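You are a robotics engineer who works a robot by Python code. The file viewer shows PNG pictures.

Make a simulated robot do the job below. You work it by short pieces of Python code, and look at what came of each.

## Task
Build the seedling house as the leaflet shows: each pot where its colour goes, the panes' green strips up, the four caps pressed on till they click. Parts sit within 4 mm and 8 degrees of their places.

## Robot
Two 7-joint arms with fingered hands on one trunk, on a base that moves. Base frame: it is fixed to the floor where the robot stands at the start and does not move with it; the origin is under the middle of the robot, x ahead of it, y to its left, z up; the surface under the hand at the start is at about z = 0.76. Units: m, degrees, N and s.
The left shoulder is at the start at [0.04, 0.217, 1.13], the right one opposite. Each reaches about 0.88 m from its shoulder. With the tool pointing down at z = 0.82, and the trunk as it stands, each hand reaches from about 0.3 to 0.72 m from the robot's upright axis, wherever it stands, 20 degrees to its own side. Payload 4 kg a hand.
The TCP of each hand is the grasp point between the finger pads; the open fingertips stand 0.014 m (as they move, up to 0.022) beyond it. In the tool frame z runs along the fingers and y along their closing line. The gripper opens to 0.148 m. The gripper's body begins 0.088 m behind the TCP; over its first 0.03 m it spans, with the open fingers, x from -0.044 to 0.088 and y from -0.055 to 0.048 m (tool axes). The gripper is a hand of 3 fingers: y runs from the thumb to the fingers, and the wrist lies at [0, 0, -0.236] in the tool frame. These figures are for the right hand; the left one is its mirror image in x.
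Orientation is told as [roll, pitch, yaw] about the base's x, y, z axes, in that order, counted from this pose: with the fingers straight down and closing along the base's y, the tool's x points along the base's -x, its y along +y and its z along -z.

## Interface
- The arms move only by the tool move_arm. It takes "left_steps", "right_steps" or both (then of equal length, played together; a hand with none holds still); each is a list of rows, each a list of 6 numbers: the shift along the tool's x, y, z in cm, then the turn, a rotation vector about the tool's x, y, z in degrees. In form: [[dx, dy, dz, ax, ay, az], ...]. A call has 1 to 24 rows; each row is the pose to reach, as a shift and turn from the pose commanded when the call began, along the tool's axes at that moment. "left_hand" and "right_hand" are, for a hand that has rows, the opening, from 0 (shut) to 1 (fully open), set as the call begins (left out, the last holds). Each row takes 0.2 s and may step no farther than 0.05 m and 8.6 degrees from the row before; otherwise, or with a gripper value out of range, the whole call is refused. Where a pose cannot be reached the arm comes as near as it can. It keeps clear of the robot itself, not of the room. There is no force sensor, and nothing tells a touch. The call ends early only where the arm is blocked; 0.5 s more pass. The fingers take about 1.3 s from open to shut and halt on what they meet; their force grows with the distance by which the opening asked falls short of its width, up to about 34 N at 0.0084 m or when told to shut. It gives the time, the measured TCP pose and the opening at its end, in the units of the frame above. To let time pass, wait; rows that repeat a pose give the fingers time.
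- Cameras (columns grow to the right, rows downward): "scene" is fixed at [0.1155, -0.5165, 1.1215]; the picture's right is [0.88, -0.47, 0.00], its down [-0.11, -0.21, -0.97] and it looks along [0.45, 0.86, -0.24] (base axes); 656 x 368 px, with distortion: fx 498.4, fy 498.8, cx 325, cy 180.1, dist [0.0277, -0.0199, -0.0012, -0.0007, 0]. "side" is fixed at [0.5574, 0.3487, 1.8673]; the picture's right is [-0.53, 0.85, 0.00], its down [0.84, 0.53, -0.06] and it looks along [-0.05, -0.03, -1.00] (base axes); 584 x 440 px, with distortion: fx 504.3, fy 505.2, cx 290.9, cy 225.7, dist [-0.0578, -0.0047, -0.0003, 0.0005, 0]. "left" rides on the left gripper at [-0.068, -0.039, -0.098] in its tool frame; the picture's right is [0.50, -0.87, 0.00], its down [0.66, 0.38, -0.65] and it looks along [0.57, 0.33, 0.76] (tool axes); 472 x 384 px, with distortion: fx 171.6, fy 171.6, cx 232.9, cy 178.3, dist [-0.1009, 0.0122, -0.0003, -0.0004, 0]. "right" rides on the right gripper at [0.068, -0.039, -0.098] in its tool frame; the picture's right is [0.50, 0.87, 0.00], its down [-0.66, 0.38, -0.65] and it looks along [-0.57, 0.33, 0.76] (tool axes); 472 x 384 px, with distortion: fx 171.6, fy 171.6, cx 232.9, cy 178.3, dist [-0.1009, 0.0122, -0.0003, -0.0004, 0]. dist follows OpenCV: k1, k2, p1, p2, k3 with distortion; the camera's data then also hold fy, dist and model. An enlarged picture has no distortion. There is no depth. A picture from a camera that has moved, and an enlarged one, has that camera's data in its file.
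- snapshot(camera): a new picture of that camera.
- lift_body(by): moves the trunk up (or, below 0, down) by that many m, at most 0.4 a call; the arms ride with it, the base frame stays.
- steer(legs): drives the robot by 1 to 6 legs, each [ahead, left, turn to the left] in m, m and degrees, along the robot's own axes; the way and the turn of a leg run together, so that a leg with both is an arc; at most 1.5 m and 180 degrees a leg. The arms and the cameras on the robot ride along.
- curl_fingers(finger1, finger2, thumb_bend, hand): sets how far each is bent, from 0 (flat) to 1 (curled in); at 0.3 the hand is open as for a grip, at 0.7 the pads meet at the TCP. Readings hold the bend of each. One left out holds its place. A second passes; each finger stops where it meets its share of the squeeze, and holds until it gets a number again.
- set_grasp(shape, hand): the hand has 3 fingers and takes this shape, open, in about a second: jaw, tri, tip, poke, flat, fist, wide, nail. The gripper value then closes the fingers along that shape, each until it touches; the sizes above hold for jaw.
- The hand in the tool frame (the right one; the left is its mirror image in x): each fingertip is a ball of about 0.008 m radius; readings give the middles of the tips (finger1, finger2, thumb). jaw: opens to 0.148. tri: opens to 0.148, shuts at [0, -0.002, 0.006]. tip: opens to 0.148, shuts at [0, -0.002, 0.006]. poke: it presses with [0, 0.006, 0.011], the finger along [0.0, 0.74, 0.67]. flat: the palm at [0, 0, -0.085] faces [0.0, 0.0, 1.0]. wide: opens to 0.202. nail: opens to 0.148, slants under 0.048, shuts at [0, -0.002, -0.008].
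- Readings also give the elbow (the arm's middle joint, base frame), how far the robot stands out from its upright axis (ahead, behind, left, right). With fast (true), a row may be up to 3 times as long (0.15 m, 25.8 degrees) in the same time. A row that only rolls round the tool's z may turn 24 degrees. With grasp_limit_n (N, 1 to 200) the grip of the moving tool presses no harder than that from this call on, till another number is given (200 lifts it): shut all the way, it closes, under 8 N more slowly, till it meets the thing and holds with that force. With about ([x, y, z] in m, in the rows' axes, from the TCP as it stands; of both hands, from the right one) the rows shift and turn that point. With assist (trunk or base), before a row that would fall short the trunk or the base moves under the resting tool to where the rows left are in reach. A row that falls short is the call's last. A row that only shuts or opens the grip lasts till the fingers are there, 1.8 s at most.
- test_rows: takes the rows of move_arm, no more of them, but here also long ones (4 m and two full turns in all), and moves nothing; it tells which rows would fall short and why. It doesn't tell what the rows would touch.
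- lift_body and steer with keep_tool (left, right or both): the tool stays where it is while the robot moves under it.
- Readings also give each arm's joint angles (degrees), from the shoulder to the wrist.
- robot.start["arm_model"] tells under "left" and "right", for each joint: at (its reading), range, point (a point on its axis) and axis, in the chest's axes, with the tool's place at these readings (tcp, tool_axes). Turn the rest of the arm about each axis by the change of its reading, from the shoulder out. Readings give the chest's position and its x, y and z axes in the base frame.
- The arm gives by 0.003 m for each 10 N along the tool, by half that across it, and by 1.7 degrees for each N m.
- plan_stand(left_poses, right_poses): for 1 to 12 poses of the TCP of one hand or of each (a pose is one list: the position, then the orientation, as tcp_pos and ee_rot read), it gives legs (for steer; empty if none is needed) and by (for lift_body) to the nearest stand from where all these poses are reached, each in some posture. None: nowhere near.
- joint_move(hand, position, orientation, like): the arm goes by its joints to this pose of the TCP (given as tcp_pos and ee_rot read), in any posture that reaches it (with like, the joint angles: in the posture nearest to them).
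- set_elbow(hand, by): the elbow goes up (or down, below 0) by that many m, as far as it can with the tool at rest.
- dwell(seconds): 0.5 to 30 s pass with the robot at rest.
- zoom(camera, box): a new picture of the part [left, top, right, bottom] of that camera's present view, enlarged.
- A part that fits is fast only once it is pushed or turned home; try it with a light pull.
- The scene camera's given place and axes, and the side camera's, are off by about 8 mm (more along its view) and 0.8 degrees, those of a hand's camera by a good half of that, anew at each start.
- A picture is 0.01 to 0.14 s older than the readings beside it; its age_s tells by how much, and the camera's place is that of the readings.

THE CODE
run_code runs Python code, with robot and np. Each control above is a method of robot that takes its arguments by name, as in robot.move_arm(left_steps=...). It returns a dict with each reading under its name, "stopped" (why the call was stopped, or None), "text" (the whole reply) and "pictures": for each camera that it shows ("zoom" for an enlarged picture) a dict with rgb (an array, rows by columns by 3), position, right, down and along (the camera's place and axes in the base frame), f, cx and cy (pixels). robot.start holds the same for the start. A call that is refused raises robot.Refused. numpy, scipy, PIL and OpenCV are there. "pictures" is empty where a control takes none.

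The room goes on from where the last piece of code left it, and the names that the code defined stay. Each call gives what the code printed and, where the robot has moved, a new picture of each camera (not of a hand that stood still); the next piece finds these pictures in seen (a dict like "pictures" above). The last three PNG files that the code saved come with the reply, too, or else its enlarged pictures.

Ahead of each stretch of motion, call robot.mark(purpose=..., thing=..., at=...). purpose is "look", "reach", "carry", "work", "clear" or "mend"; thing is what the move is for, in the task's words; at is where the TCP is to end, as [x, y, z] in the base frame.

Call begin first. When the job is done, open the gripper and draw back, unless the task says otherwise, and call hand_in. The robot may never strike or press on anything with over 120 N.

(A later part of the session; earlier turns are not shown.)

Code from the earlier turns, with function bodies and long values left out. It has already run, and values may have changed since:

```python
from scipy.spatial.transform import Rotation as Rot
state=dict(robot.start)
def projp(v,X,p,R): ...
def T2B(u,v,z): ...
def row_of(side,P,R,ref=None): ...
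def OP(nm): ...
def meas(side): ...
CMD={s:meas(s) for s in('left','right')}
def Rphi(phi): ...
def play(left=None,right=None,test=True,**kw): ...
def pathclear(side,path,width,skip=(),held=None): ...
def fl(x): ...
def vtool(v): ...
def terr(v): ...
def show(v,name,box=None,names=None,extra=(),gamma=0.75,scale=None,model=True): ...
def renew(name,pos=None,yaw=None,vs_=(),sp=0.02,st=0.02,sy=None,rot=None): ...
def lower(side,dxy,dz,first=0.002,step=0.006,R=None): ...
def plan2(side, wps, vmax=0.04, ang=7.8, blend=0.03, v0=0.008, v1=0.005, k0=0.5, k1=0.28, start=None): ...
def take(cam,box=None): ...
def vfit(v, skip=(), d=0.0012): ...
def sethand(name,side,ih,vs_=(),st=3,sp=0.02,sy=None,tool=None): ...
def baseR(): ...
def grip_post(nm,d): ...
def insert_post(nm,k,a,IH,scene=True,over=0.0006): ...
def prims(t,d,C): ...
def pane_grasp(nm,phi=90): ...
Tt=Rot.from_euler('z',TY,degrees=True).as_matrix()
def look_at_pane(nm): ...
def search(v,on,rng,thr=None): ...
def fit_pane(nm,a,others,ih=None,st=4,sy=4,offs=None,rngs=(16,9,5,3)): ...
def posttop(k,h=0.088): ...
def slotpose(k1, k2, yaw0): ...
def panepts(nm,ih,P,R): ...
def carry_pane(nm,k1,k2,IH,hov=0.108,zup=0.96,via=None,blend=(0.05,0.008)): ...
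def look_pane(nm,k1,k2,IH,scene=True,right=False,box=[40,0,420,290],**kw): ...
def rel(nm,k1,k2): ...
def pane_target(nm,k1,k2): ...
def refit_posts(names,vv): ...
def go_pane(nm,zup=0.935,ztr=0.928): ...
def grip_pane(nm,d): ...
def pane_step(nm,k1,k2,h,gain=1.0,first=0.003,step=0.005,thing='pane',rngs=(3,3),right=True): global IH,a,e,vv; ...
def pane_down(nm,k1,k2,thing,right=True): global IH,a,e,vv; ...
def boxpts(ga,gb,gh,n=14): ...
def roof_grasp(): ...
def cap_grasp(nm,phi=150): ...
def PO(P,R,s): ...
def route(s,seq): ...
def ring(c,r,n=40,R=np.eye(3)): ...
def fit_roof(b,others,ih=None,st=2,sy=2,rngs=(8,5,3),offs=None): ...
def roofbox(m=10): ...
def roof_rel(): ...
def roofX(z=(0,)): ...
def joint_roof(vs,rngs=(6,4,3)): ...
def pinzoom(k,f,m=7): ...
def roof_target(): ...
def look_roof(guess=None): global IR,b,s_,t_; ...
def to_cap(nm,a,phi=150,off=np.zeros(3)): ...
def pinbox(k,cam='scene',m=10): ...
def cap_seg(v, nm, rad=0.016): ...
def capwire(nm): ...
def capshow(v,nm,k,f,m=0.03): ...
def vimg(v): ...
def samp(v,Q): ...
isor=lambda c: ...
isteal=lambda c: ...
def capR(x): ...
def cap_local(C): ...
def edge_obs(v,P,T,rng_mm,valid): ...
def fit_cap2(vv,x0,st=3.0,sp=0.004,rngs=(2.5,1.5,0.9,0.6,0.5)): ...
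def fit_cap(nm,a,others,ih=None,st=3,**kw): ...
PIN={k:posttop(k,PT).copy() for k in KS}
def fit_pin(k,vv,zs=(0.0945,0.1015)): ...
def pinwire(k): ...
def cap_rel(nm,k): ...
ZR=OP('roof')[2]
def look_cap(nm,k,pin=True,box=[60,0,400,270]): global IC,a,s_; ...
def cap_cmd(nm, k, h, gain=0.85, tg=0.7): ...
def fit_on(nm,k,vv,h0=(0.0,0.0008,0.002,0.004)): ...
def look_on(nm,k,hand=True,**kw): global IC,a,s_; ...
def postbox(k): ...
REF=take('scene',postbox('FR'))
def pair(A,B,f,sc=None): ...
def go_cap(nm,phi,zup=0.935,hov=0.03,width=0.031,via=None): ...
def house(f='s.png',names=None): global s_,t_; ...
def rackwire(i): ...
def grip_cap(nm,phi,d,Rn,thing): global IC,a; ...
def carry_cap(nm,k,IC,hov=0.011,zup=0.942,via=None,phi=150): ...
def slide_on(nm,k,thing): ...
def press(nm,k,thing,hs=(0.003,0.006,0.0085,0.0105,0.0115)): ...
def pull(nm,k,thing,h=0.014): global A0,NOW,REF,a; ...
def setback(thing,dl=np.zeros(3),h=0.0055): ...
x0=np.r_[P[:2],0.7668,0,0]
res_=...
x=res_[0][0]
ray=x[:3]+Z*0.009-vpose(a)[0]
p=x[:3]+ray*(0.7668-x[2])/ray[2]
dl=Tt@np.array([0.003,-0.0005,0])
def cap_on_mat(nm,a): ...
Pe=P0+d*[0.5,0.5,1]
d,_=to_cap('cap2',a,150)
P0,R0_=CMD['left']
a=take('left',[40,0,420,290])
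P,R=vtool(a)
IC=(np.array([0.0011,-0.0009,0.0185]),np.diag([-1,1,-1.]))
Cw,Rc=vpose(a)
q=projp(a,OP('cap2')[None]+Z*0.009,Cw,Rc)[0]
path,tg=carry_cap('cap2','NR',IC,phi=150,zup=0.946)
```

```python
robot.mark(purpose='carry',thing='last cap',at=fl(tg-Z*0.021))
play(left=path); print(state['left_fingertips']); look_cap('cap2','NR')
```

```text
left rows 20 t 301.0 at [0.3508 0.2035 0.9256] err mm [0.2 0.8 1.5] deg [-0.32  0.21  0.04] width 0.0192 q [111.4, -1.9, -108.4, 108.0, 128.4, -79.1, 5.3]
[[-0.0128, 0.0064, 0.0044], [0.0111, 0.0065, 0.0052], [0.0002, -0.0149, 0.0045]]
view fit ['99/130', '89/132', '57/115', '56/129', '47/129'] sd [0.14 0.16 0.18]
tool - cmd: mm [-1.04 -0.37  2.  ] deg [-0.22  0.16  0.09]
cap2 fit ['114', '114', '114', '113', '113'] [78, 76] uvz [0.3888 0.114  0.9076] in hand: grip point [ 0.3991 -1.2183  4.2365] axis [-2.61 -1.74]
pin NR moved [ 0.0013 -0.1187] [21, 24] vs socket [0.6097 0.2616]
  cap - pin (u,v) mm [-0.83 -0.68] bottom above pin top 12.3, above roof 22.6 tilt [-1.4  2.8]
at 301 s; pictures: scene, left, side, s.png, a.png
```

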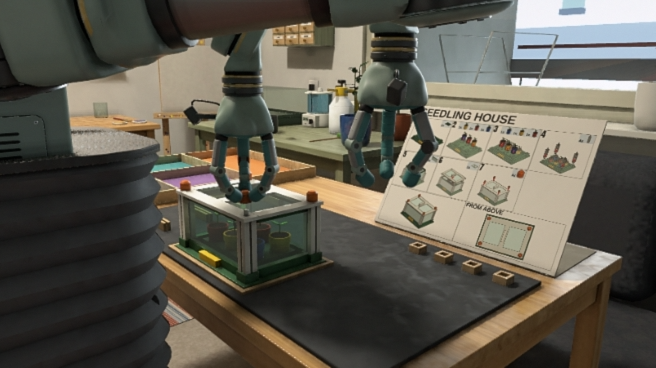

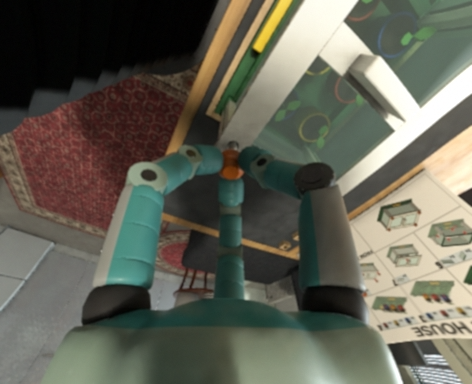

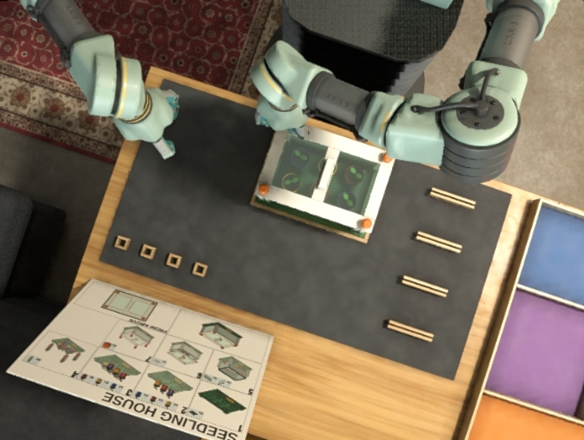

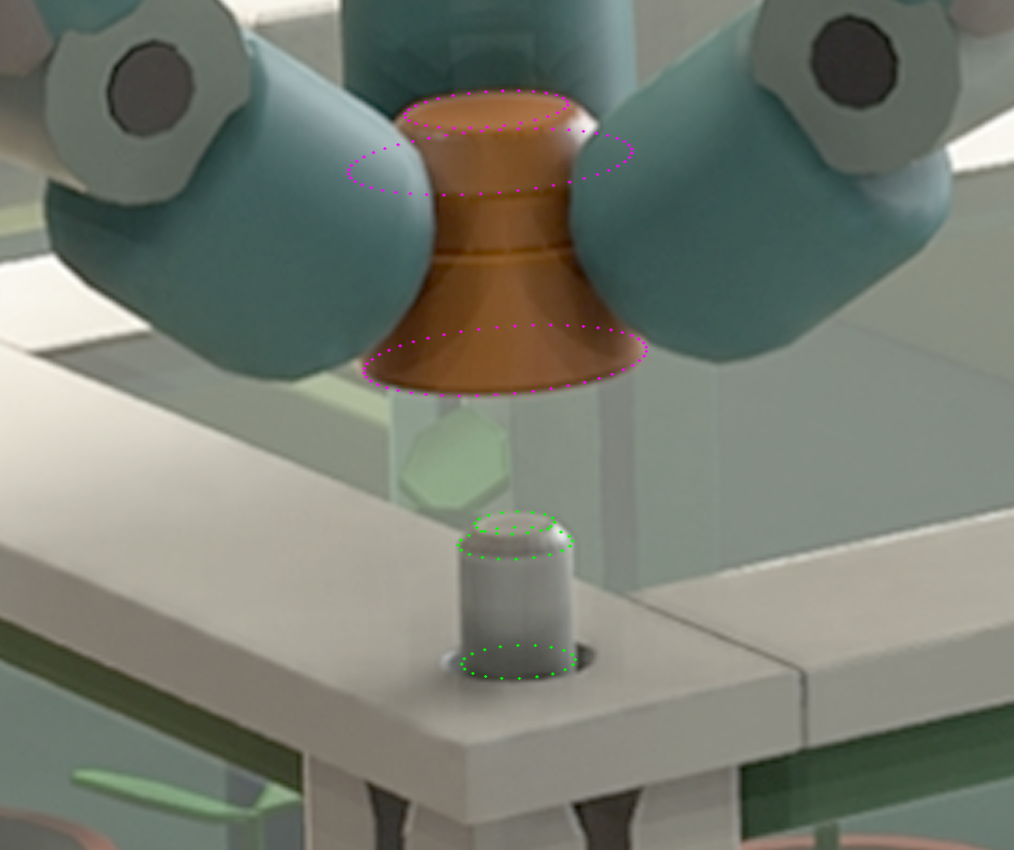

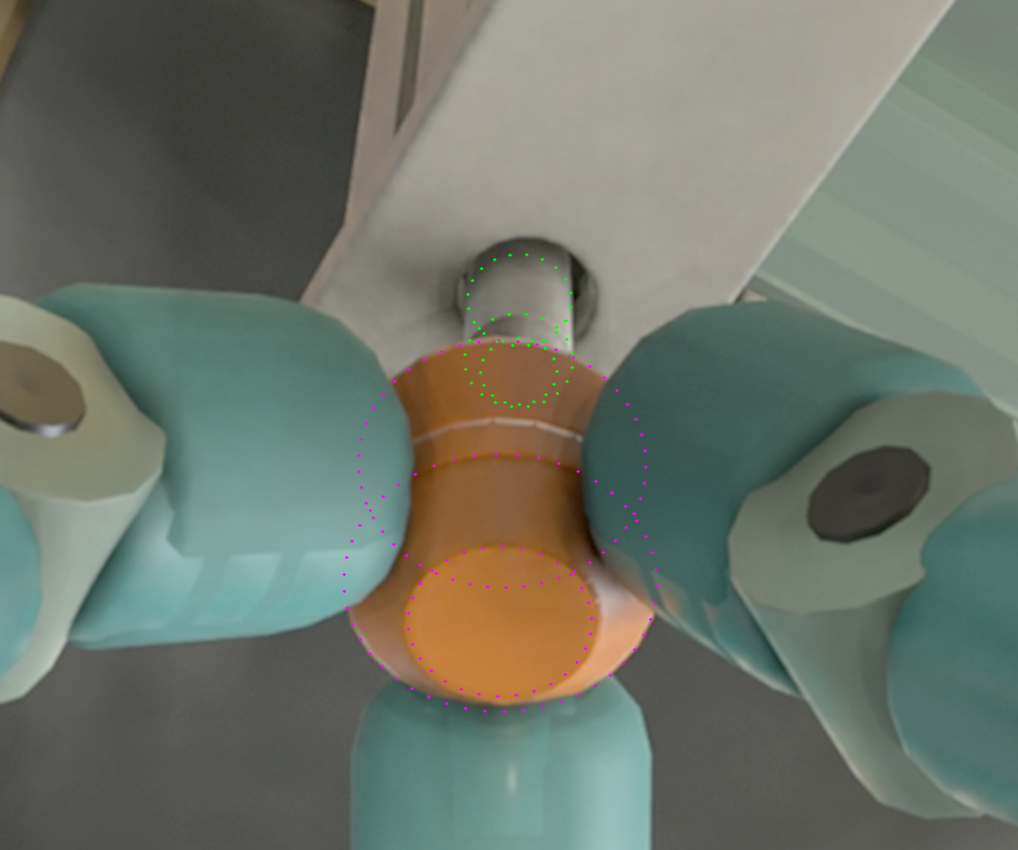

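```python
Pt,Rt=cap_cmd('cap2','NR',0.003,gain=0.7,tg=0.7); P0,R0_=CMD['left']; print(Tt.T@(Pt-P0)*1000,Rot.from_matrix(Rt@R0_.T).as_rotvec(degrees=True))
path=lower('left',Pt-P0,P0[2]-Pt[2],first=0.003,step=0.0035,R=Rt)
play(left=path); look_cap('cap2','NR',pin=False)
```

```text
[ 0.8999 -0.1622 -9.2784] [ 1.6813  1.4215 -0.    ]
left rows 3 t 302.1 at [0.3526 0.203  0.9159] err mm [1.  0.3 1.1] deg [-0.24  0.08 -0.  ] width 0.0191 q [110.5, -3.3, -109.6, 105.9, 129.8, -80.3, 4.5]
view fit ['94/118', '94/118', '68/114', '46/104', '43/99'] sd [0.16 0.18 0.19]
tool - cmd: mm [-0.96  0.23  1.45] deg [-0.17  0.08  0.08]
cap2 fit ['113', '113', '113', '112', '111'] [63, 82] uvz [0.3895 0.1158 0.8978] in hand: grip point [ 0.3691 -1.5529  4.2819] axis [-0.91 -0.93]
  cap - pin (u,v) mm [-0.13  1.07] bottom above pin top 2.4, above roof 12.7 tilt [ 0.6 -0.7]
at 302 s; pictures: scene, left, side, s.png, a.png
```

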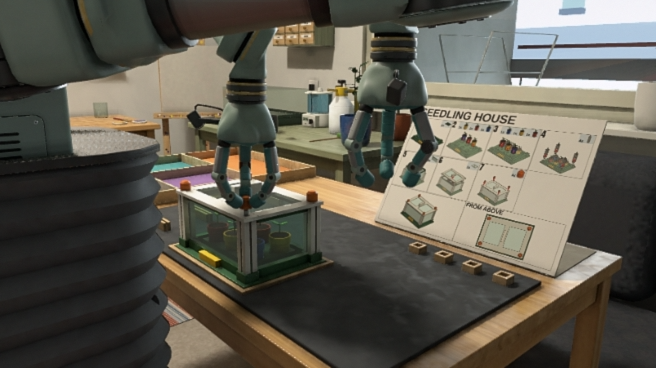

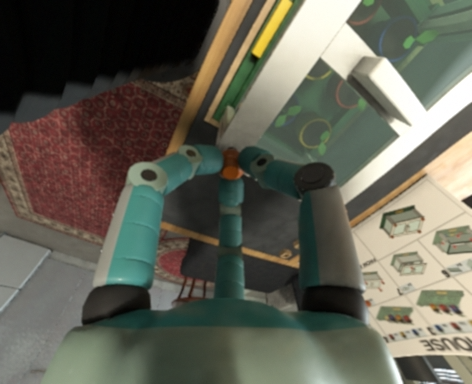

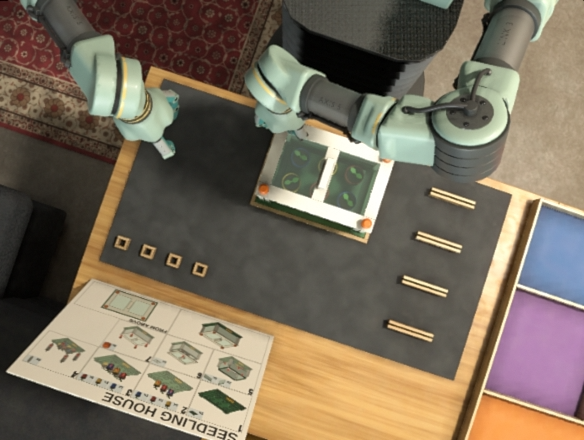

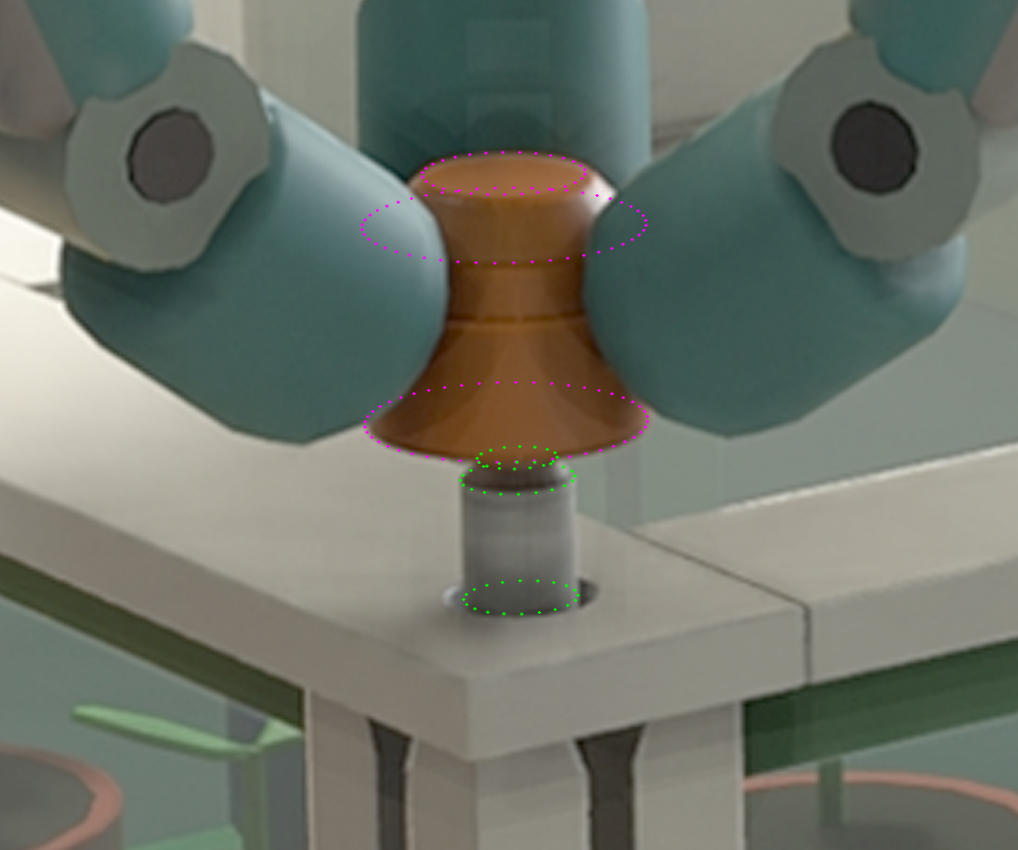

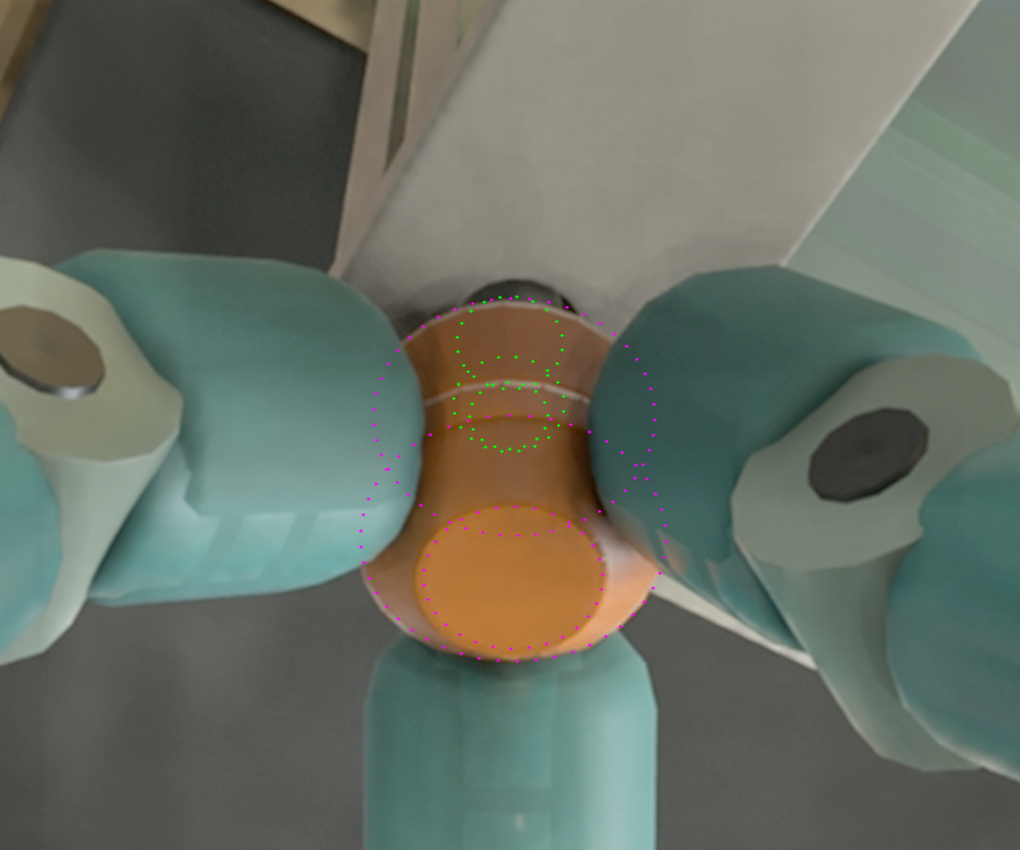

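```python
def slide_on(nm,k,thing):
    p=OP(nm); P0,R0_=CMD['left']; dl=(PIN[k]-p)*0.85; dz=p[2]-(ZR+0.0005)
    path=lower('left',dl,dz,first=0.001,step=0.003)
    robot.mark(purpose='carry',thing=thing,at=fl(path[-1][0])); play(left=path)
    look_on(nm,k,h0=(0,0.0008,0.002,0.004))
    assert OP(nm)[2]-ZR<0.0022
slide_on('cap2','NR','last cap'); press('cap2','NR','last cap')
```

```text
left rows 5 t 303.4 at [0.3518 0.2029 0.9048] err mm [-0.1  1.1  2.1] deg [-0.22  0.1  -0.02] width 0.0191 q [109.3, -3.7, -110.3, 105.9, 128.1, -79.6, 4.9]
view fit ['94/116', '93/116', '93/116', '76/116', '47/101'] sd [0.14 0.16 0.19]
tool - cmd: mm [-1.23  0.23  2.53] deg [-0.13  0.07  0.03]
cap2 fit ['112 (1.8)', '109 (1.7)', '107 (1.8)', '68 (3.2)'] [60, 79]
  cap - pin (u,v) mm [-0.06  0.22] bottom above pin top -8.5, above roof 1.8 tilt [ 0.  -0.9]
  in hand: bottom [ 0.777  -1.4182 18.3843]
left rows 5 t 304.9 at [0.3527 0.2018 0.9024] err mm [ 0.8 -0.1 11.3] deg [-0.16 -0.23  0.12] width 0.0203 q [108.8, -3.9, -110.6, 105.6, 127.5, -79.5, 4.9]
[[-0.0128, 0.0064, 0.0044], [0.0112, 0.0068, 0.0044], [-0.0002, -0.0159, 0.0037]]
view fit ['94/117', '57/116', '49/99', '48/114', '45/115'] sd [0.14 0.16 0.18]
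tool - cmd: mm [-0.77  0.15 11.06] deg [-0.15 -0.18  0.11]
cap2 fit ['100 (0.4)', '97 (0.4)'] [58, 69]
  cap - pin (u,v) mm [0.45 0.16] bottom above pin top -9.9, above roof 0.4 tilt [-1.  -0.3]
  in hand: bottom [ 0.6705 -1.5994 16.7821]
at 305 s; pictures: scene, left, side, s.png, a.png
```

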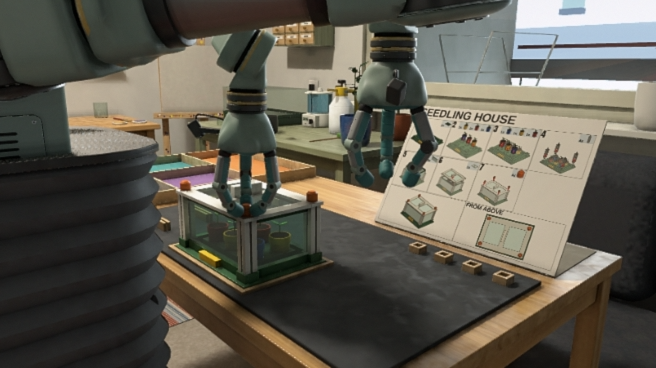

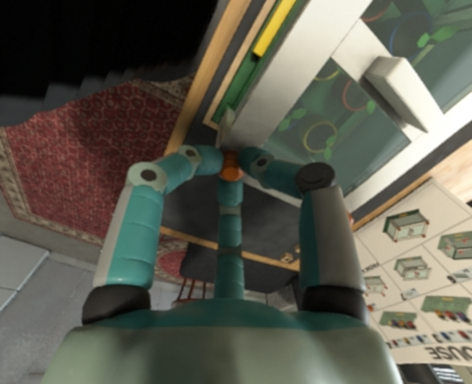

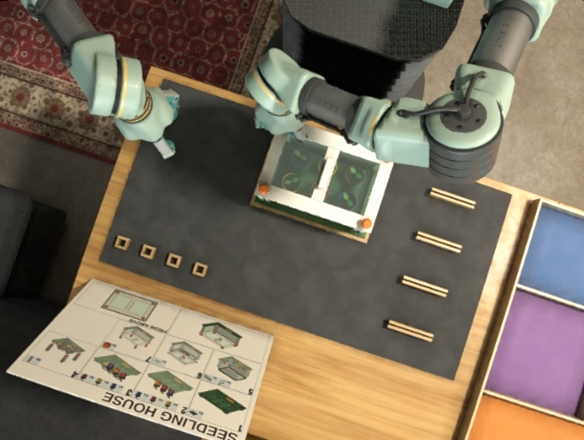

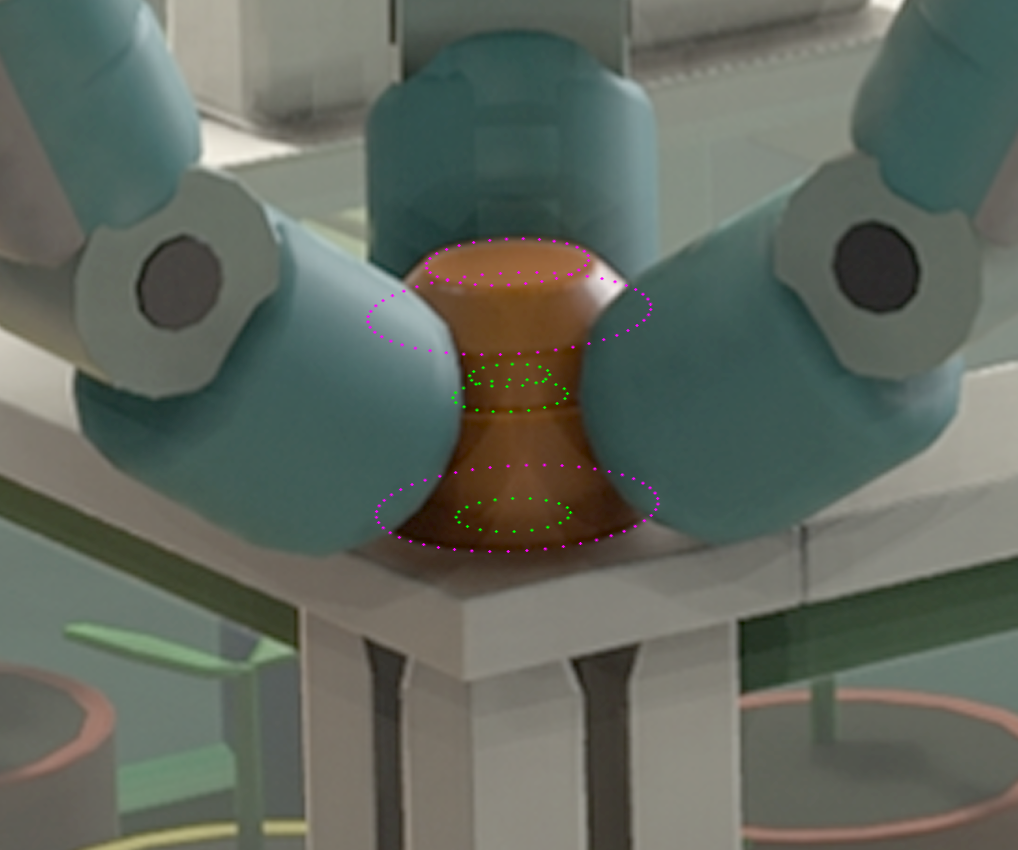

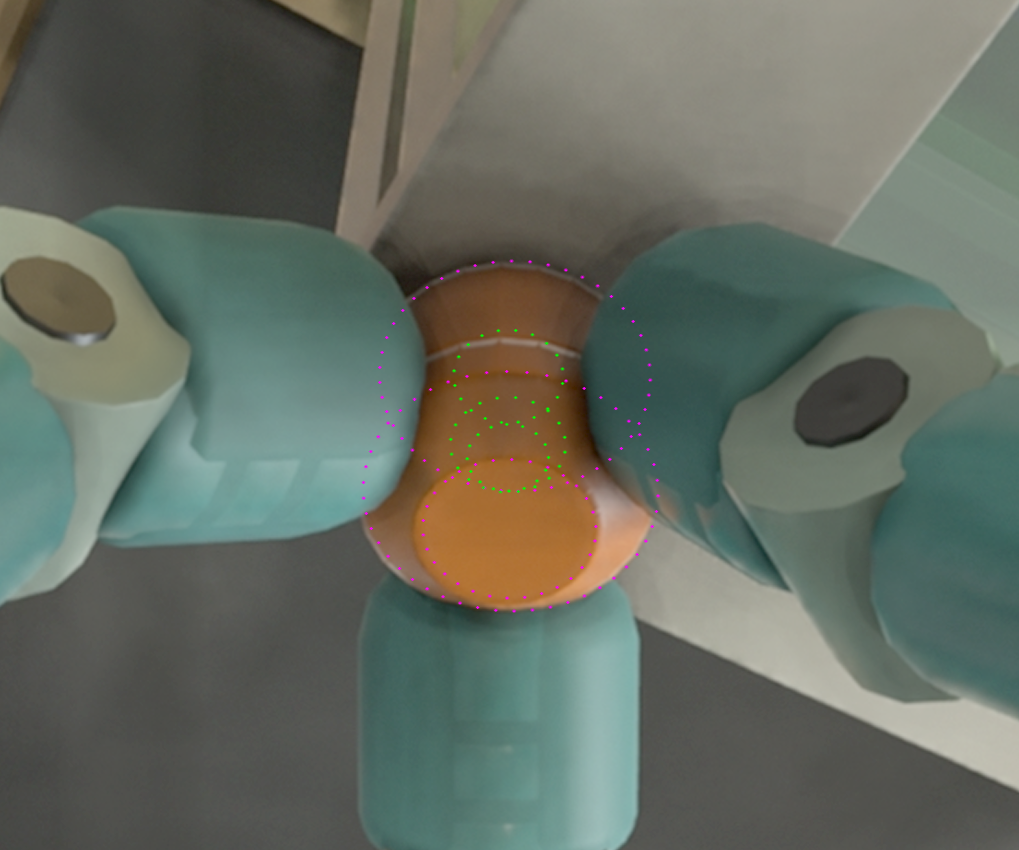

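```python
pull('cap2','NR','last cap',h=0.0142)
```

```text
left rows 5 t 306.3 at [0.3522 0.2023 0.9057] err mm [0.4 0.5 0.4] deg [-0.22  0.08 -0.06] width 0.02 q [109.3, -3.7, -110.3, 105.8, 128.3, -79.7, 4.7]
[[-0.0128, 0.0064, 0.0044], [0.0112, 0.0068, 0.0044], [-0.0002, -0.0159, 0.0037]]
at 306 s; pictures: scene, left, side, s.png, p.png, z1.png
```

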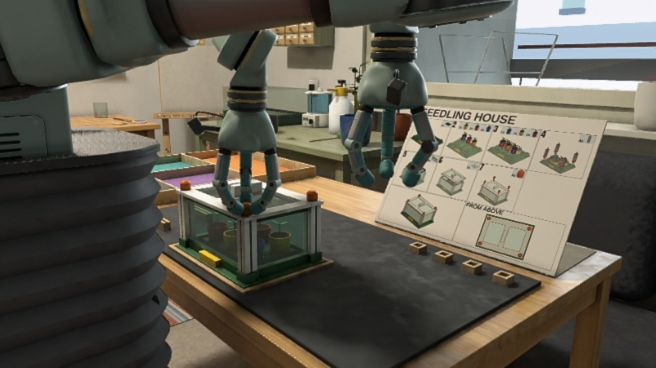

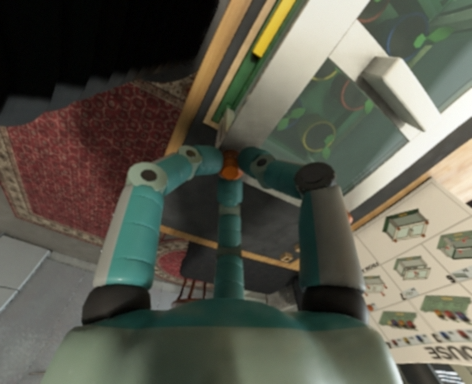

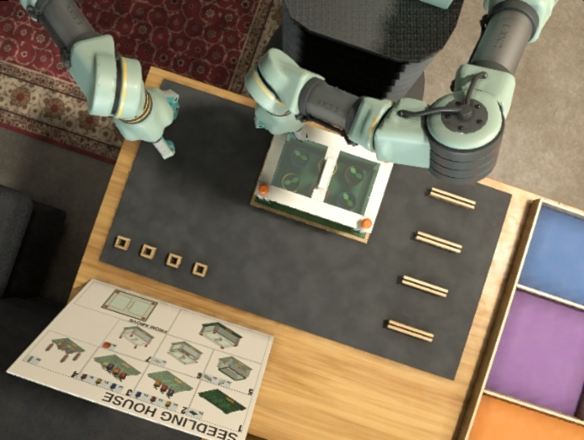

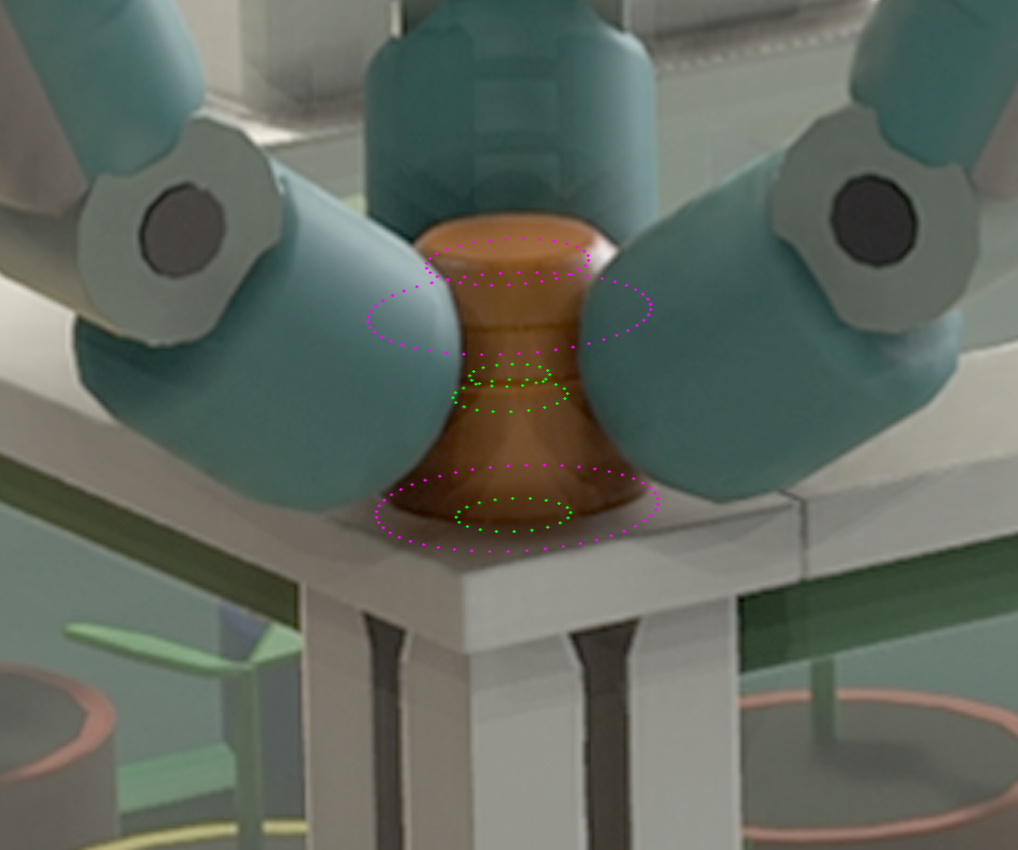

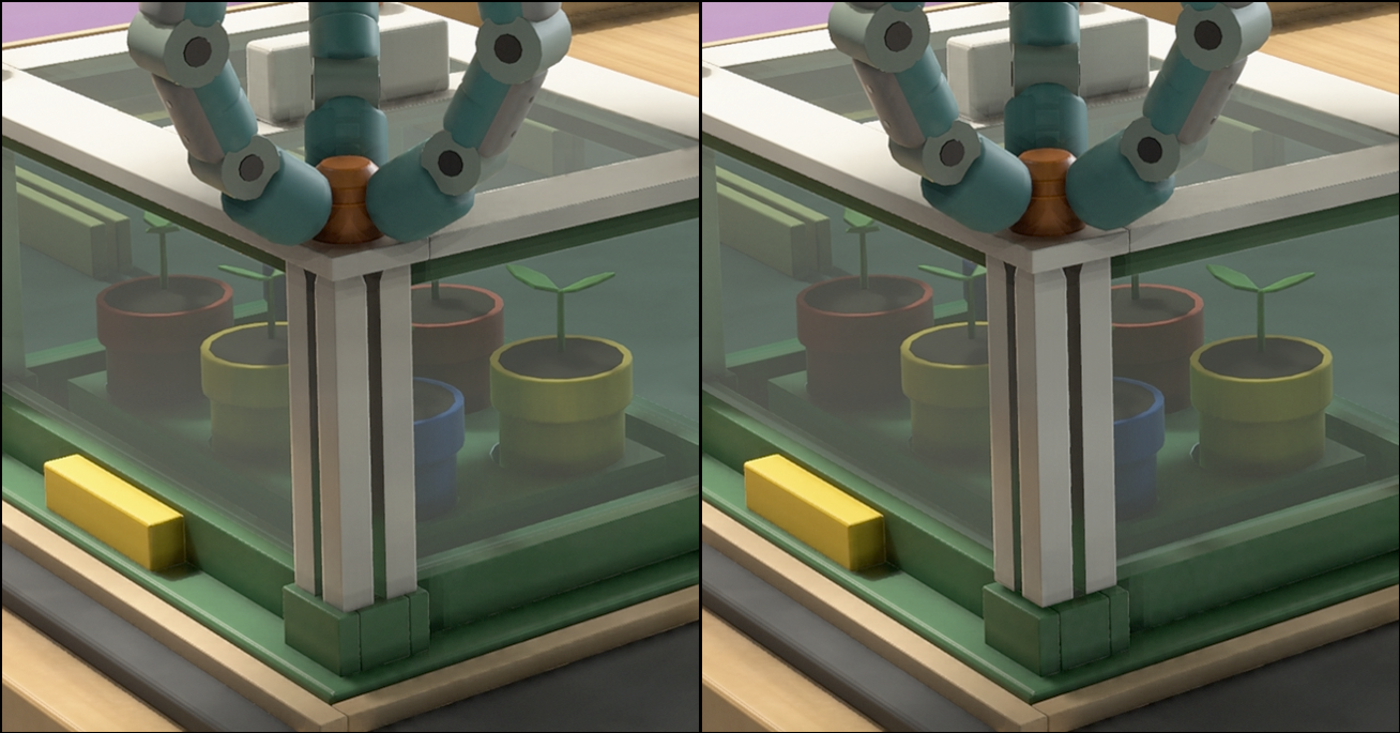

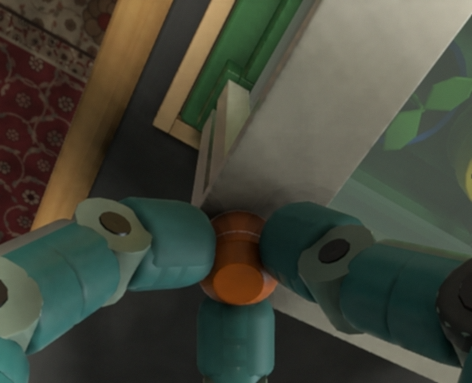

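```python
setback('last cap',h=0.0045)
pair(REF,take('scene',postbox('NR')),'p.png')
P0,R0=CMD['left']
path=plan2('left',[(P0+Z*0.0005,R0),(np.r_[P0[:2],0.96],R0),(T2B(0.44,0.45,0.98),Rphi(150))],blend=0.03,v0=0.006)
print(len(path)); 
for P,R in path: print(P.round(4))
print(Rot.from_matrix(R0@Rphi(150).T).as_rotvec(degrees=True), Rot.from_matrix(R0@Rphi(180).T).as_rotvec(degrees=True))
print(state)
```

```text
.0, -3.7, -110.5, 105.8, 127.9, -79.6, 4.8], 'left_elbow': [0.3246, 0.4358, 1.25], 'right_tcp_pos': [0.4985, 0.0285, 0.9766], 'right_ee_rot': [0.2, -0.1, 28.3], 'right_width': 0.0441, 'right_shape': 'jaw', 'right_bend': [0.58, 0.58, 0.58], 'right_fingertips': [[0.0278, 0.0152, 0.0066], [-0.0254, 0.0156, 0.0059], [0.0, -0.0297, 0.005]], 'right_joint angles': [102.9, 54.6, -94.9, 109.7, -117.4, 112.3, 93.7], 'right_elbow': [0.3683, -0.2363, 1.1923], 'trunk travel left (down, up)': [-0.312, 0.194], 'robot x, y, heading': [-0.0135, 0.1805, 13.8], 'stands out': [0.516, 0.276, 0.29, 0.552], 'chest position': [-0.0109, 0.1972, 1.1433], 'chest axes': [[0.9713, 0.2378, -0.0042], [-0.2379, 0.9712, -0.0124], [0.0012, 0.013, 0.9999]], 'pictures': {'scene': {'position': array([ 0.1155, -0.5165,  1.1215]), 'right': array([ 0.8834, -0.4686,  0.    ]), 'down': array([-0.1129, -0.2128, -0.9705]), 'along': array([ 0.4548,  0.8574, -0.2409]), 'f': 498.4, 'cx': 325.0, 'cy': 180.1, 'fy': 498.8, 'dist': array([ 0.0277, -0.0199, -0.0012, -0.0007,  0.    ]), 'model': 'radial', 'age_s': 0.097, 'rgb': array([[[ 56,  64,  56],
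        [ 57,  65,  57],
        [ 57,  64,  57],
        ...,
        [242, 242, 246],
        [243, 242, 247],
        [243, 242, 248]],

       [[ 56,  63,  57],
        [ 54,  62,  55],
        [ 56,  63,  57],
        ...,
        [244, 244, 249],
        [243, 243, 248],
        [244, 243, 249]],

       [[ 56,  63,  57],
        [ 55,  62,  56],
        [ 55,  62,  56],
        ...,
        [244, 243, 248],
        [242, 241, 246],
        [243, 242, 249]],

       ...,

       [[ 33,  33,  31],
        [ 32,  31,  30],
        [ 33,  31,  30],
        ...,
        [ 49,  49,  46],
        [ 48,  47,  45],
        [ 48,  48,  46]],

       [[ 32,  32,  31],
        [ 32,  31,  30],
        [ 31,  30,  29],
        ...,
        [ 48,  47,  45],
        [ 47,  46,  44],
        [ 48,  48,  46]],

       [[ 29,  29,  27],
        [ 28,  26,  25],
        [ 30,  29,  28],
        ...,
        [ 47,  45,  43],
        [ 47,  45,  43],
        [ 48,  46,  45]]], shape=(368, 656, 3), dtype=uint8)}, 'right': {'position': array([ 0.3843, -0.0254,  1.1215]), 'right': array([-0.4968,  0.8678, -0.0001]), 'down': array([0.6572, 0.3764, 0.6531]), 'along': array([ 0.5668,  0.3244, -0.7573]), 'f': 171.6, 'cx': 232.9, 'cy': 178.3, 'fy': 171.6, 'dist': array([-0.1009,  0.0122, -0.0003, -0.0004,  0.    ]), 'model': 'radial', 'age_s': 0.05, 'rgb': array([[[ 98,  82,  64],
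        [ 96,  78,  61],
        [ 96,  78,  62],
        ...,
        [154, 140, 113],
        [153, 139, 112],
        [149, 133, 108]],

       [[100,  82,  64],
        [ 99,  80,  63],
        [ 92,  73,  56],
        ...,
        [155, 140, 113],
        [151, 137, 110],
        [152, 136, 110]],

       [[102,  83,  64],
        [107,  88,  70],
        [100,  80,  63],
        ...,
        [151, 136, 110],
        [151, 136, 110],
        [159, 144, 118]],

       ...,

       [[128, 122,  99],
        [130, 123, 100],
        [129, 123, 100],
        ...,
        [187, 151, 103],
        [182, 152, 109],
        [165, 141, 104]],

       [[129, 123,  98],
        [129, 122,  98],
        [129, 123, 100],
        ...,
        [187, 149,  98],
        [188, 153, 104],
        [181, 151, 105]],

       [[129, 124,  98],
        [130, 124, 100],
        [129, 124, 100],
        ...,
        [187, 147,  94],
        [188, 150,  98],
        [188, 152, 101]]], shape=(384, 472, 3), dtype=uint8)}, 'left': {'position': array([0.2333, 0.5494, 1.2049]), 'right': array([-0.5011, -0.8654, -0.0011]), 'down': array([-0.6571,  0.3797,  0.6512]), 'along': array([-0.5631,  0.327 , -0.7589]), 'f': 171.6, 'cx': 232.9, 'cy': 178.3, 'fy': 171.6, 'dist': array([-0.1009,  0.0122, -0.0003, -0.0004,  0.    ]), 'model': 'radial', 'age_s': 0.035, 'rgb': array([[[147, 108, 147],
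        [148, 109, 149],
        [150, 109, 151],
        ...,
        [113, 112, 104],
        [112, 110, 103],
        [112, 110, 103]],

       [[147, 108, 147],
        [148, 108, 149],
        [150, 109, 151],
        ...,
        [112, 110, 103],
        [112, 110, 103],
        [112, 111, 103]],

       [[147, 108, 147],
        [149, 109, 150],
        [150, 109, 151],
        ...,
        [112, 110, 103],
        [111, 110, 102],
        [111, 110, 102]],

       ...,

       [[ 98,  88,  73],
        [ 98,  90,  74],
        [ 97,  90,  73],
        ...,
        [136, 132, 120],
        [138, 133, 122],
        [139, 134, 122]],

       [[ 99,  91,  75],
        [ 98,  90,  74],
        [ 97,  90,  74],
        ...,
        [137, 133, 121],
        [138, 134, 123],
        [138, 134, 123]],

       [[ 98,  91,  75],
        [ 97,  90,  74],
        [ 97,  91,  74],
        ...,
        [137, 132, 121],
        [138, 133, 122],
        [138, 134, 123]]], shape=(384, 472, 3), dtype=uint8)}, 'side': {'position': array([0.5574, 0.3487, 1.8673]), 'right': array([-0.5327,  0.8463,  0.    ]), 'down': array([ 0.8448,  0.5318, -0.0582]), 'along': array([-0.0493, -0.031 , -0.9983]), 'f': 504.3, 'cx': 290.9, 'cy': 225.7, 'fy': 505.2, 'dist': array([-0.0578, -0.0047, -0.0003,  0.0005,  0.    ]), 'model': 'radial', 'age_s': 0.074, 'rgb': array([[[ 35,   5,   4],
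        [ 35,   6,   4],
        [ 37,   6,   5],
        ...,
        [163, 144, 119],
        [155, 139, 115],
        [ 84,  71,  49]],

       [[ 78,  38,  37],
        [ 78,  38,  36],
        [ 81,  40,  39],
        ...,
        [165, 147, 121],
        [163, 145, 121],
        [151, 135, 112]],

       [[ 87,  41,  39],
        [ 87,  40,  38],
        [ 88,  41,  40],
        ...,
        [170, 151, 125],
        [165, 146, 121],
        [161, 143, 119]],

       ...,

       [[ 53,  52,  50],
        [ 52,  51,  48],
        [ 53,  51,  48],
        ...,
        [250, 161,  82],
        [249, 160,  80],
        [249, 159,  80]],

       [[ 52,  51,  49],
        [ 52,  51,  47],
        [ 53,  51,  48],
        ...,
        [250, 161,  82],
        [250, 161,  81],
        [250, 159,  80]],

       [[ 52,  50,  48],
        [ 53,  52,  48],
        [ 52,  51,  48],
        ...,
        [251, 162,  83],
        [251, 161,  82],
        [253, 161,  83]]], shape=(440, 584, 3), dtype=uint8)}}, 'arm_model': {'left': {'at': [115.94, 18.94, 61.23, 108.36, -76.22, -122.87, -3.43], 'range': [[-66.0, 170.0], [-23.0, 147.0], [-147.0, 147.0], [2.0, 144.0], [-164.0, 164.0], [-164.0, 164.0], [-172.0, 172.0]], 'point': [[0.0353, 0.1285, 0.0011], [0.0353, 0.1987, 0.0023], [0.1283, 0.2335, 0.0485], [0.3313, 0.3395, 0.1661], [0.2879, 0.417, 0.1963], [0.1535, 0.5459, 0.2284], [0.1542, 0.5476, 0.1735]], 'axis': [[0.0001, -0.9999, -0.0158], [-0.4411, -0.0143, 0.8974], [-0.8489, -0.3179, -0.4223], [-0.2464, -0.4687, 0.8483], [0.7112, -0.682, -0.1702], [0.8586, 0.0343, 0.5115], [-0.0116, -0.0316, 0.9994]], 'slides': [False, False, False, False, False, False, False], 'tcp': [0.1563, 0.5533, -0.0071], 'tool_axes': [[-0.9999, 0.0019, -0.0116], [0.0015, 0.9995, 0.0317], [0.0116, 0.0316,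 -0.9994]]}, 'right': {'at': [104.14, 14.01, -84.83, 96.69, -115.18, 118.02, 134.55], 'range': [[-66.0, 170.0], [-23.0, 147.0], [-147.0, 147.0], [2.0, 144.0], [-164.0, 164.0], [-164.0, 164.0], [-172.0, 172.0]], 'point': [[0.0353, -0.1643, -0.0035], [0.0353, -0.2344, -0.0046], [0.1383, -0.2613, 0.0214], [0.385, -0.2952, 0.0868], [0.4227, -0.2115, 0.1064], [0.4416, -0.0253, 0.1316], [0.442, -0.0236, 0.0767]], 'axis': [[0.0001, -0.9999, -0.0158], [0.2482, 0.0154, -0.9686], [0.9399, -0.2458, 0.237], [-0.2684, -0.1027, 0.9578], [0.1001, 0.9859, 0.1338], [-0.6018, 0.6342, -0.4853], [0.0078, 0.0312, -0.9995]], 'slides': [False, False, False, False, False, False, False], 'tcp': [0.4434, -0.0179, -0.1039], 'tool_axes': [[-1.0, 0.003, -0.0077], [0.0028, 0.9995, 0.0313], [0.0078, 0.0312, -0.9995]]}}, "right joints allow a turn about the tool's z of": [110.0, -270.0], "left joints allow a turn about the tool's z of": [220.0, -130.0]}
at 307 s; pictures: scene, side, p.png
```

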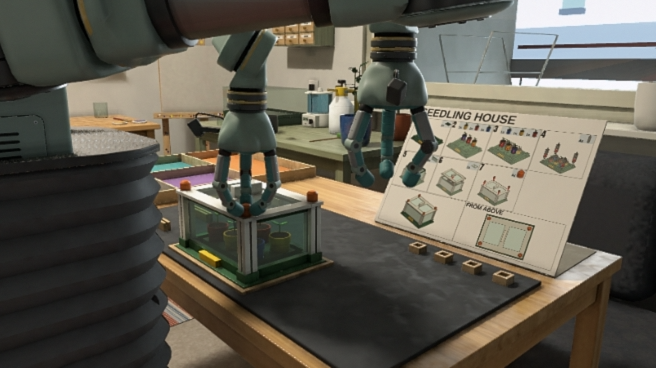

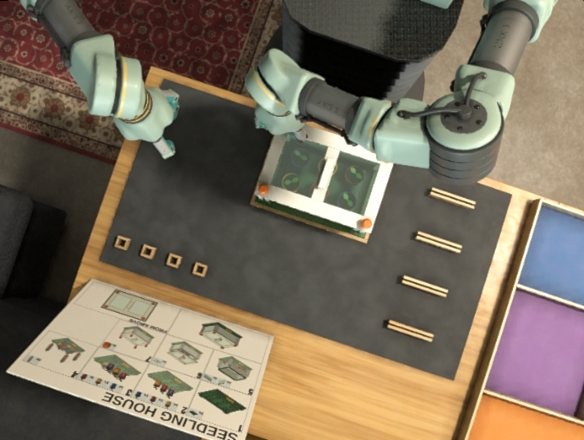

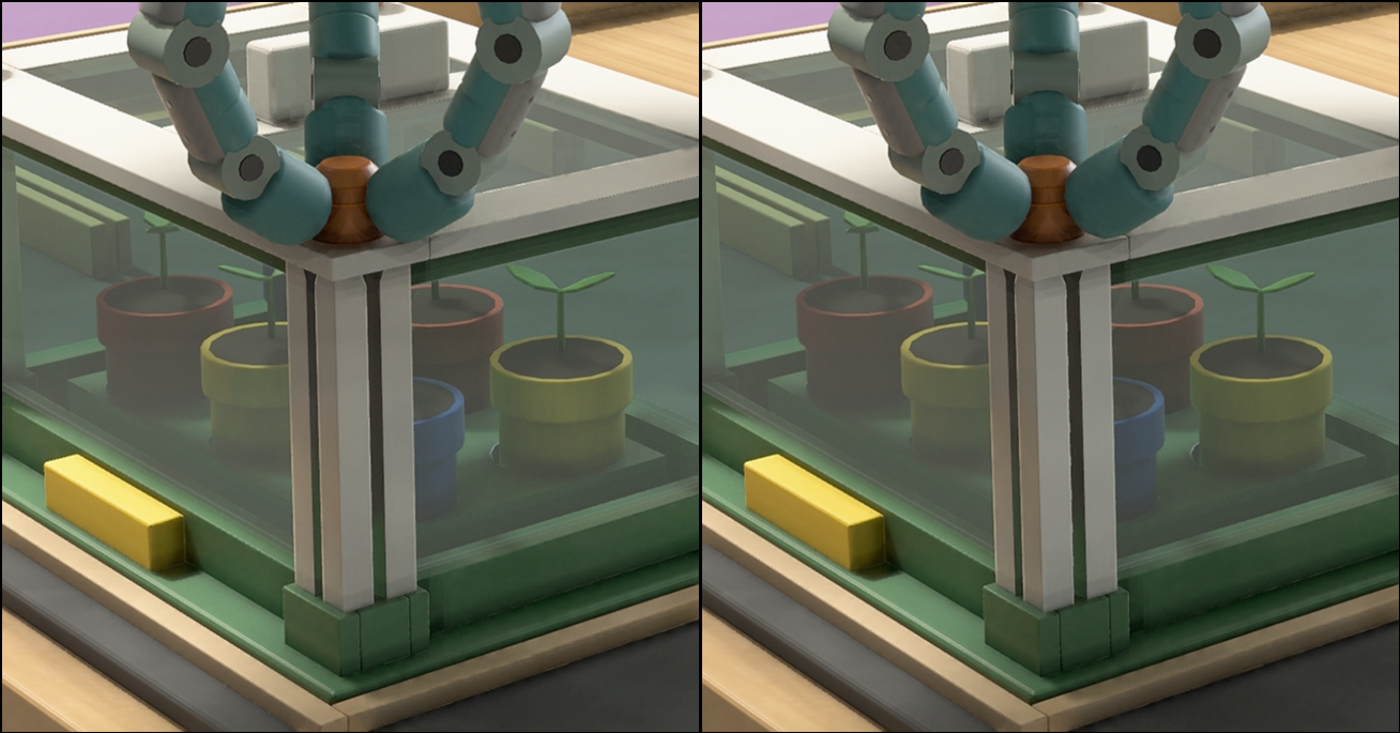

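```python
print(CMD['left'][0], meas('left')[0], state['left_width'], state['left_joint angles'])
print(len(path))
for P,R in path: print(P.round(4))
print(Rot.from_matrix(R0@Rphi(150).T).as_rotvec(degrees=True), Rot.from_matrix(R0@Rphi(180).T).as_rotvec(degrees=True))
print(state['left_fingertips'])
```

```text
[0.3519 0.2018 0.9008] [0.3532 0.203  0.9032] 0.02 [109.0, -3.7, -110.5, 105.8, 127.9, -79.6, 4.8]
27
[0.3519 0.2018 0.9084]
[0.3519 0.2018 0.9207]
[0.3518 0.2029 0.9406]
[0.3504 0.2177 0.9589]
[0.3498 0.2244 0.9609]
[0.3486 0.2377 0.9621]
[0.3472 0.2534 0.963 ]
[0.3458 0.2692 0.964 ]
[0.3443 0.285  0.9649]
[0.3429 0.3008 0.9658]
[0.3415 0.3165 0.9668]
[0.34   0.3323 0.9677]
[0.3386 0.3481 0.9686]
[0.3372 0.3639 0.9695]
[0.3358 0.3797 0.9705]
[0.3343 0.3954 0.9714]
[0.3329 0.4112 0.9723]
[0.3315 0.427  0.9733]
[0.3301 0.4428 0.9742]
[0.3286 0.4585 0.9751]
[0.3272 0.4743 0.9761]
[0.3258 0.4901 0.977 ]
[0.3244 0.5056 0.9779]
[0.3232 0.5184 0.9787]
[0.3223 0.528  0.9792]
[0.3217 0.5353 0.9797]
[0.3211 0.5413 0.98  ]
[  -0.       -0.     -163.6758] [  0.      -0.     166.3242]
[[-0.0128, 0.0064, 0.0044], [0.0112, 0.0068, 0.0044], [-0.0002, -0.0159, 0.0037]]
at 307 s; pictures: none, as the robot has not moved
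```

```python
P0,R0=CMD['left']
for phi,end in ((None,T2B(0.42,0.42,0.99)),(-25,T2B(0.42,0.42,0.99)),(0,T2B(0.42,0.42,0.99))):
    R1=R0 if phi is None else Rphi(phi)
    path=[(P0+Z*0.0005,R0)]+plan2('left',[(np.r_[P0[:2],0.975],R0),(end,R1)],blend=0.03,v0=0.005,v1=0.008,k1=0.35)
    t=robot.test_rows(left_steps=[row_of('left',P,R) for P,R in path])
    print(phi,len(path),t['text'][:400])
    print([ (round(pathclear('left',[p],0.044,skip=('cap2',))[0],4),pathclear('left',[p],0.044,skip=('cap2',))[1]) for p in path])
print(CUR)
```

```text
None 15 every row is in reach
left fingertips at the last pose, as now bent (base frame): [[0.295, 0.506, 0.987], [0.318, 0.499, 0.986], [0.314, 0.523, 0.987]]
[(0.0002, 'roof'), (0.0062, 'roof'), (0.0169, 'roof'), (0.0328, 'post4'), (0.0559, 'post4'), (0.0646, 'roof'), (0.0575, 'roof'), (0.057, 'roof'), (0.0608, 'roof'), (0.0651, 'cap1'), (0.069, 'cap1'), (0.0775, 'cap1'), (0.0859, 'cap1'), (0.0935, 'cap1'), (0.0995, 'cap1')]
-25 15 every row is in reach
left fingertips at the last pose, as now bent (base frame): [[0.295, 0.509, 0.987], [0.316, 0.497, 0.986], [0.316, 0.522, 0.987]]
[(0.0002, 'roof'), (0.0062, 'roof'), (0.0169, 'roof'), (0.0328, 'post4'), (0.0559, 'post4'), (0.0646, 'roof'), (0.0572, 'roof'), (0.0575, 'roof'), (0.0608, 'roof'), (0.0648, 'cap1'), (0.07, 'cap1'), (0.0752, 'cap1'), (0.083, 'cap1'), (0.0903, 'cap1'), (0.0963, 'cap1')]
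0 15 every row is in reach
left fingertips at the last pose, as now bent (base frame): [[0.296, 0.502, 0.987], [0.32, 0.501, 0.986], [0.31, 0.524, 0.987]]
[(0.0002, 'roof'), (0.0062, 'roof'), (0.0169, 'roof'), (0.0328, 'post4'), (0.0559, 'post4'), (0.0646, 'roof'), (0.0579, 'roof'), (0.0565, 'roof'), (0.0611, 'roof'), (0.0657, 'cap1'), (0.0678, 'cap1'), (0.0778, 'cap1'), (0.0886, 'cap1'), (0.0976, 'cap1'), (0.1027, 'roof')]
{'base': 'o_base0', 'frame': 'o_frame0', 'roof': 'o_roof_181', 'mat': 'o_mat0', 'red1': 'o_red1_40', 'red2': 'o_red2_41', 'blue1': 'o_blue1_42', 'blue2': 'o_blue2_43', 'yelA': 'o_yelA_44', 'yelB': 'o_yelB_45', 'cap1': 'o_cap1_180', 'post1': 'o_post1_142', 'pane1': 'o_pane1_124', 'cap2': 'o_cap2_190', 'post2': 'o_post2_143', 'pane2': 'o_pane2_113', 'cap3': 'o_cap3_162', 'post3': 'o_post3_144', 'pane3': 'o_pane3_100', 'cap4': 'o_cap4_171', 'post4': 'o_post4_145', 'pane4': 'o_pane4_101'}
at 307 s; pictures: scene, side
```

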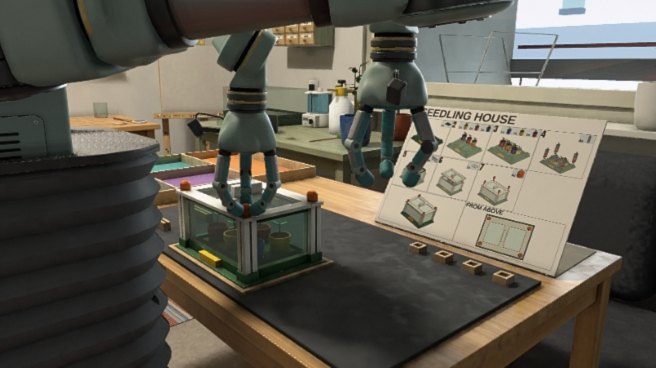

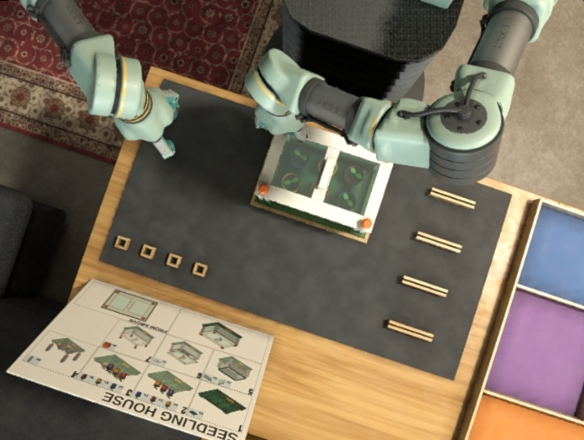

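```python
end=T2B(0.42,0.44,0.99)
path=[(P0+Z*0.0005,R0)]+plan2('left',[(np.r_[P0[:2],0.975],R0),(end,R0)],blend=0.03,v0=0.004,v1=0.008,k1=0.35)
robot.mark(purpose='clear',thing='last cap',at=fl(end))
r=play(left=path,left_hand=0.3)
print(r['stopped'])
house()
```

```text
left rows 16 t 311.9 at [0.3045 0.5288 0.9895] err mm [ 0.5  2.  -0.5] deg [-0.09 -0.11 15.14] width 0.0456 q [122.3, 50.5, -114.0, 124.7, 138.1, -100.3, -20.7]
None
roof fit ['155/181', '155/181', '155/181', '155/181', '155/181', '155/181', '155/181']
roof   [0.393 0.322 0.885] uv [0.458 0.22 ] tilt [ 0.05 -0.06] yaw 13.74 ('sd', array([0.06, 0.08, 0.06]))
at 312 s; pictures: scene, left, side, s.png
```

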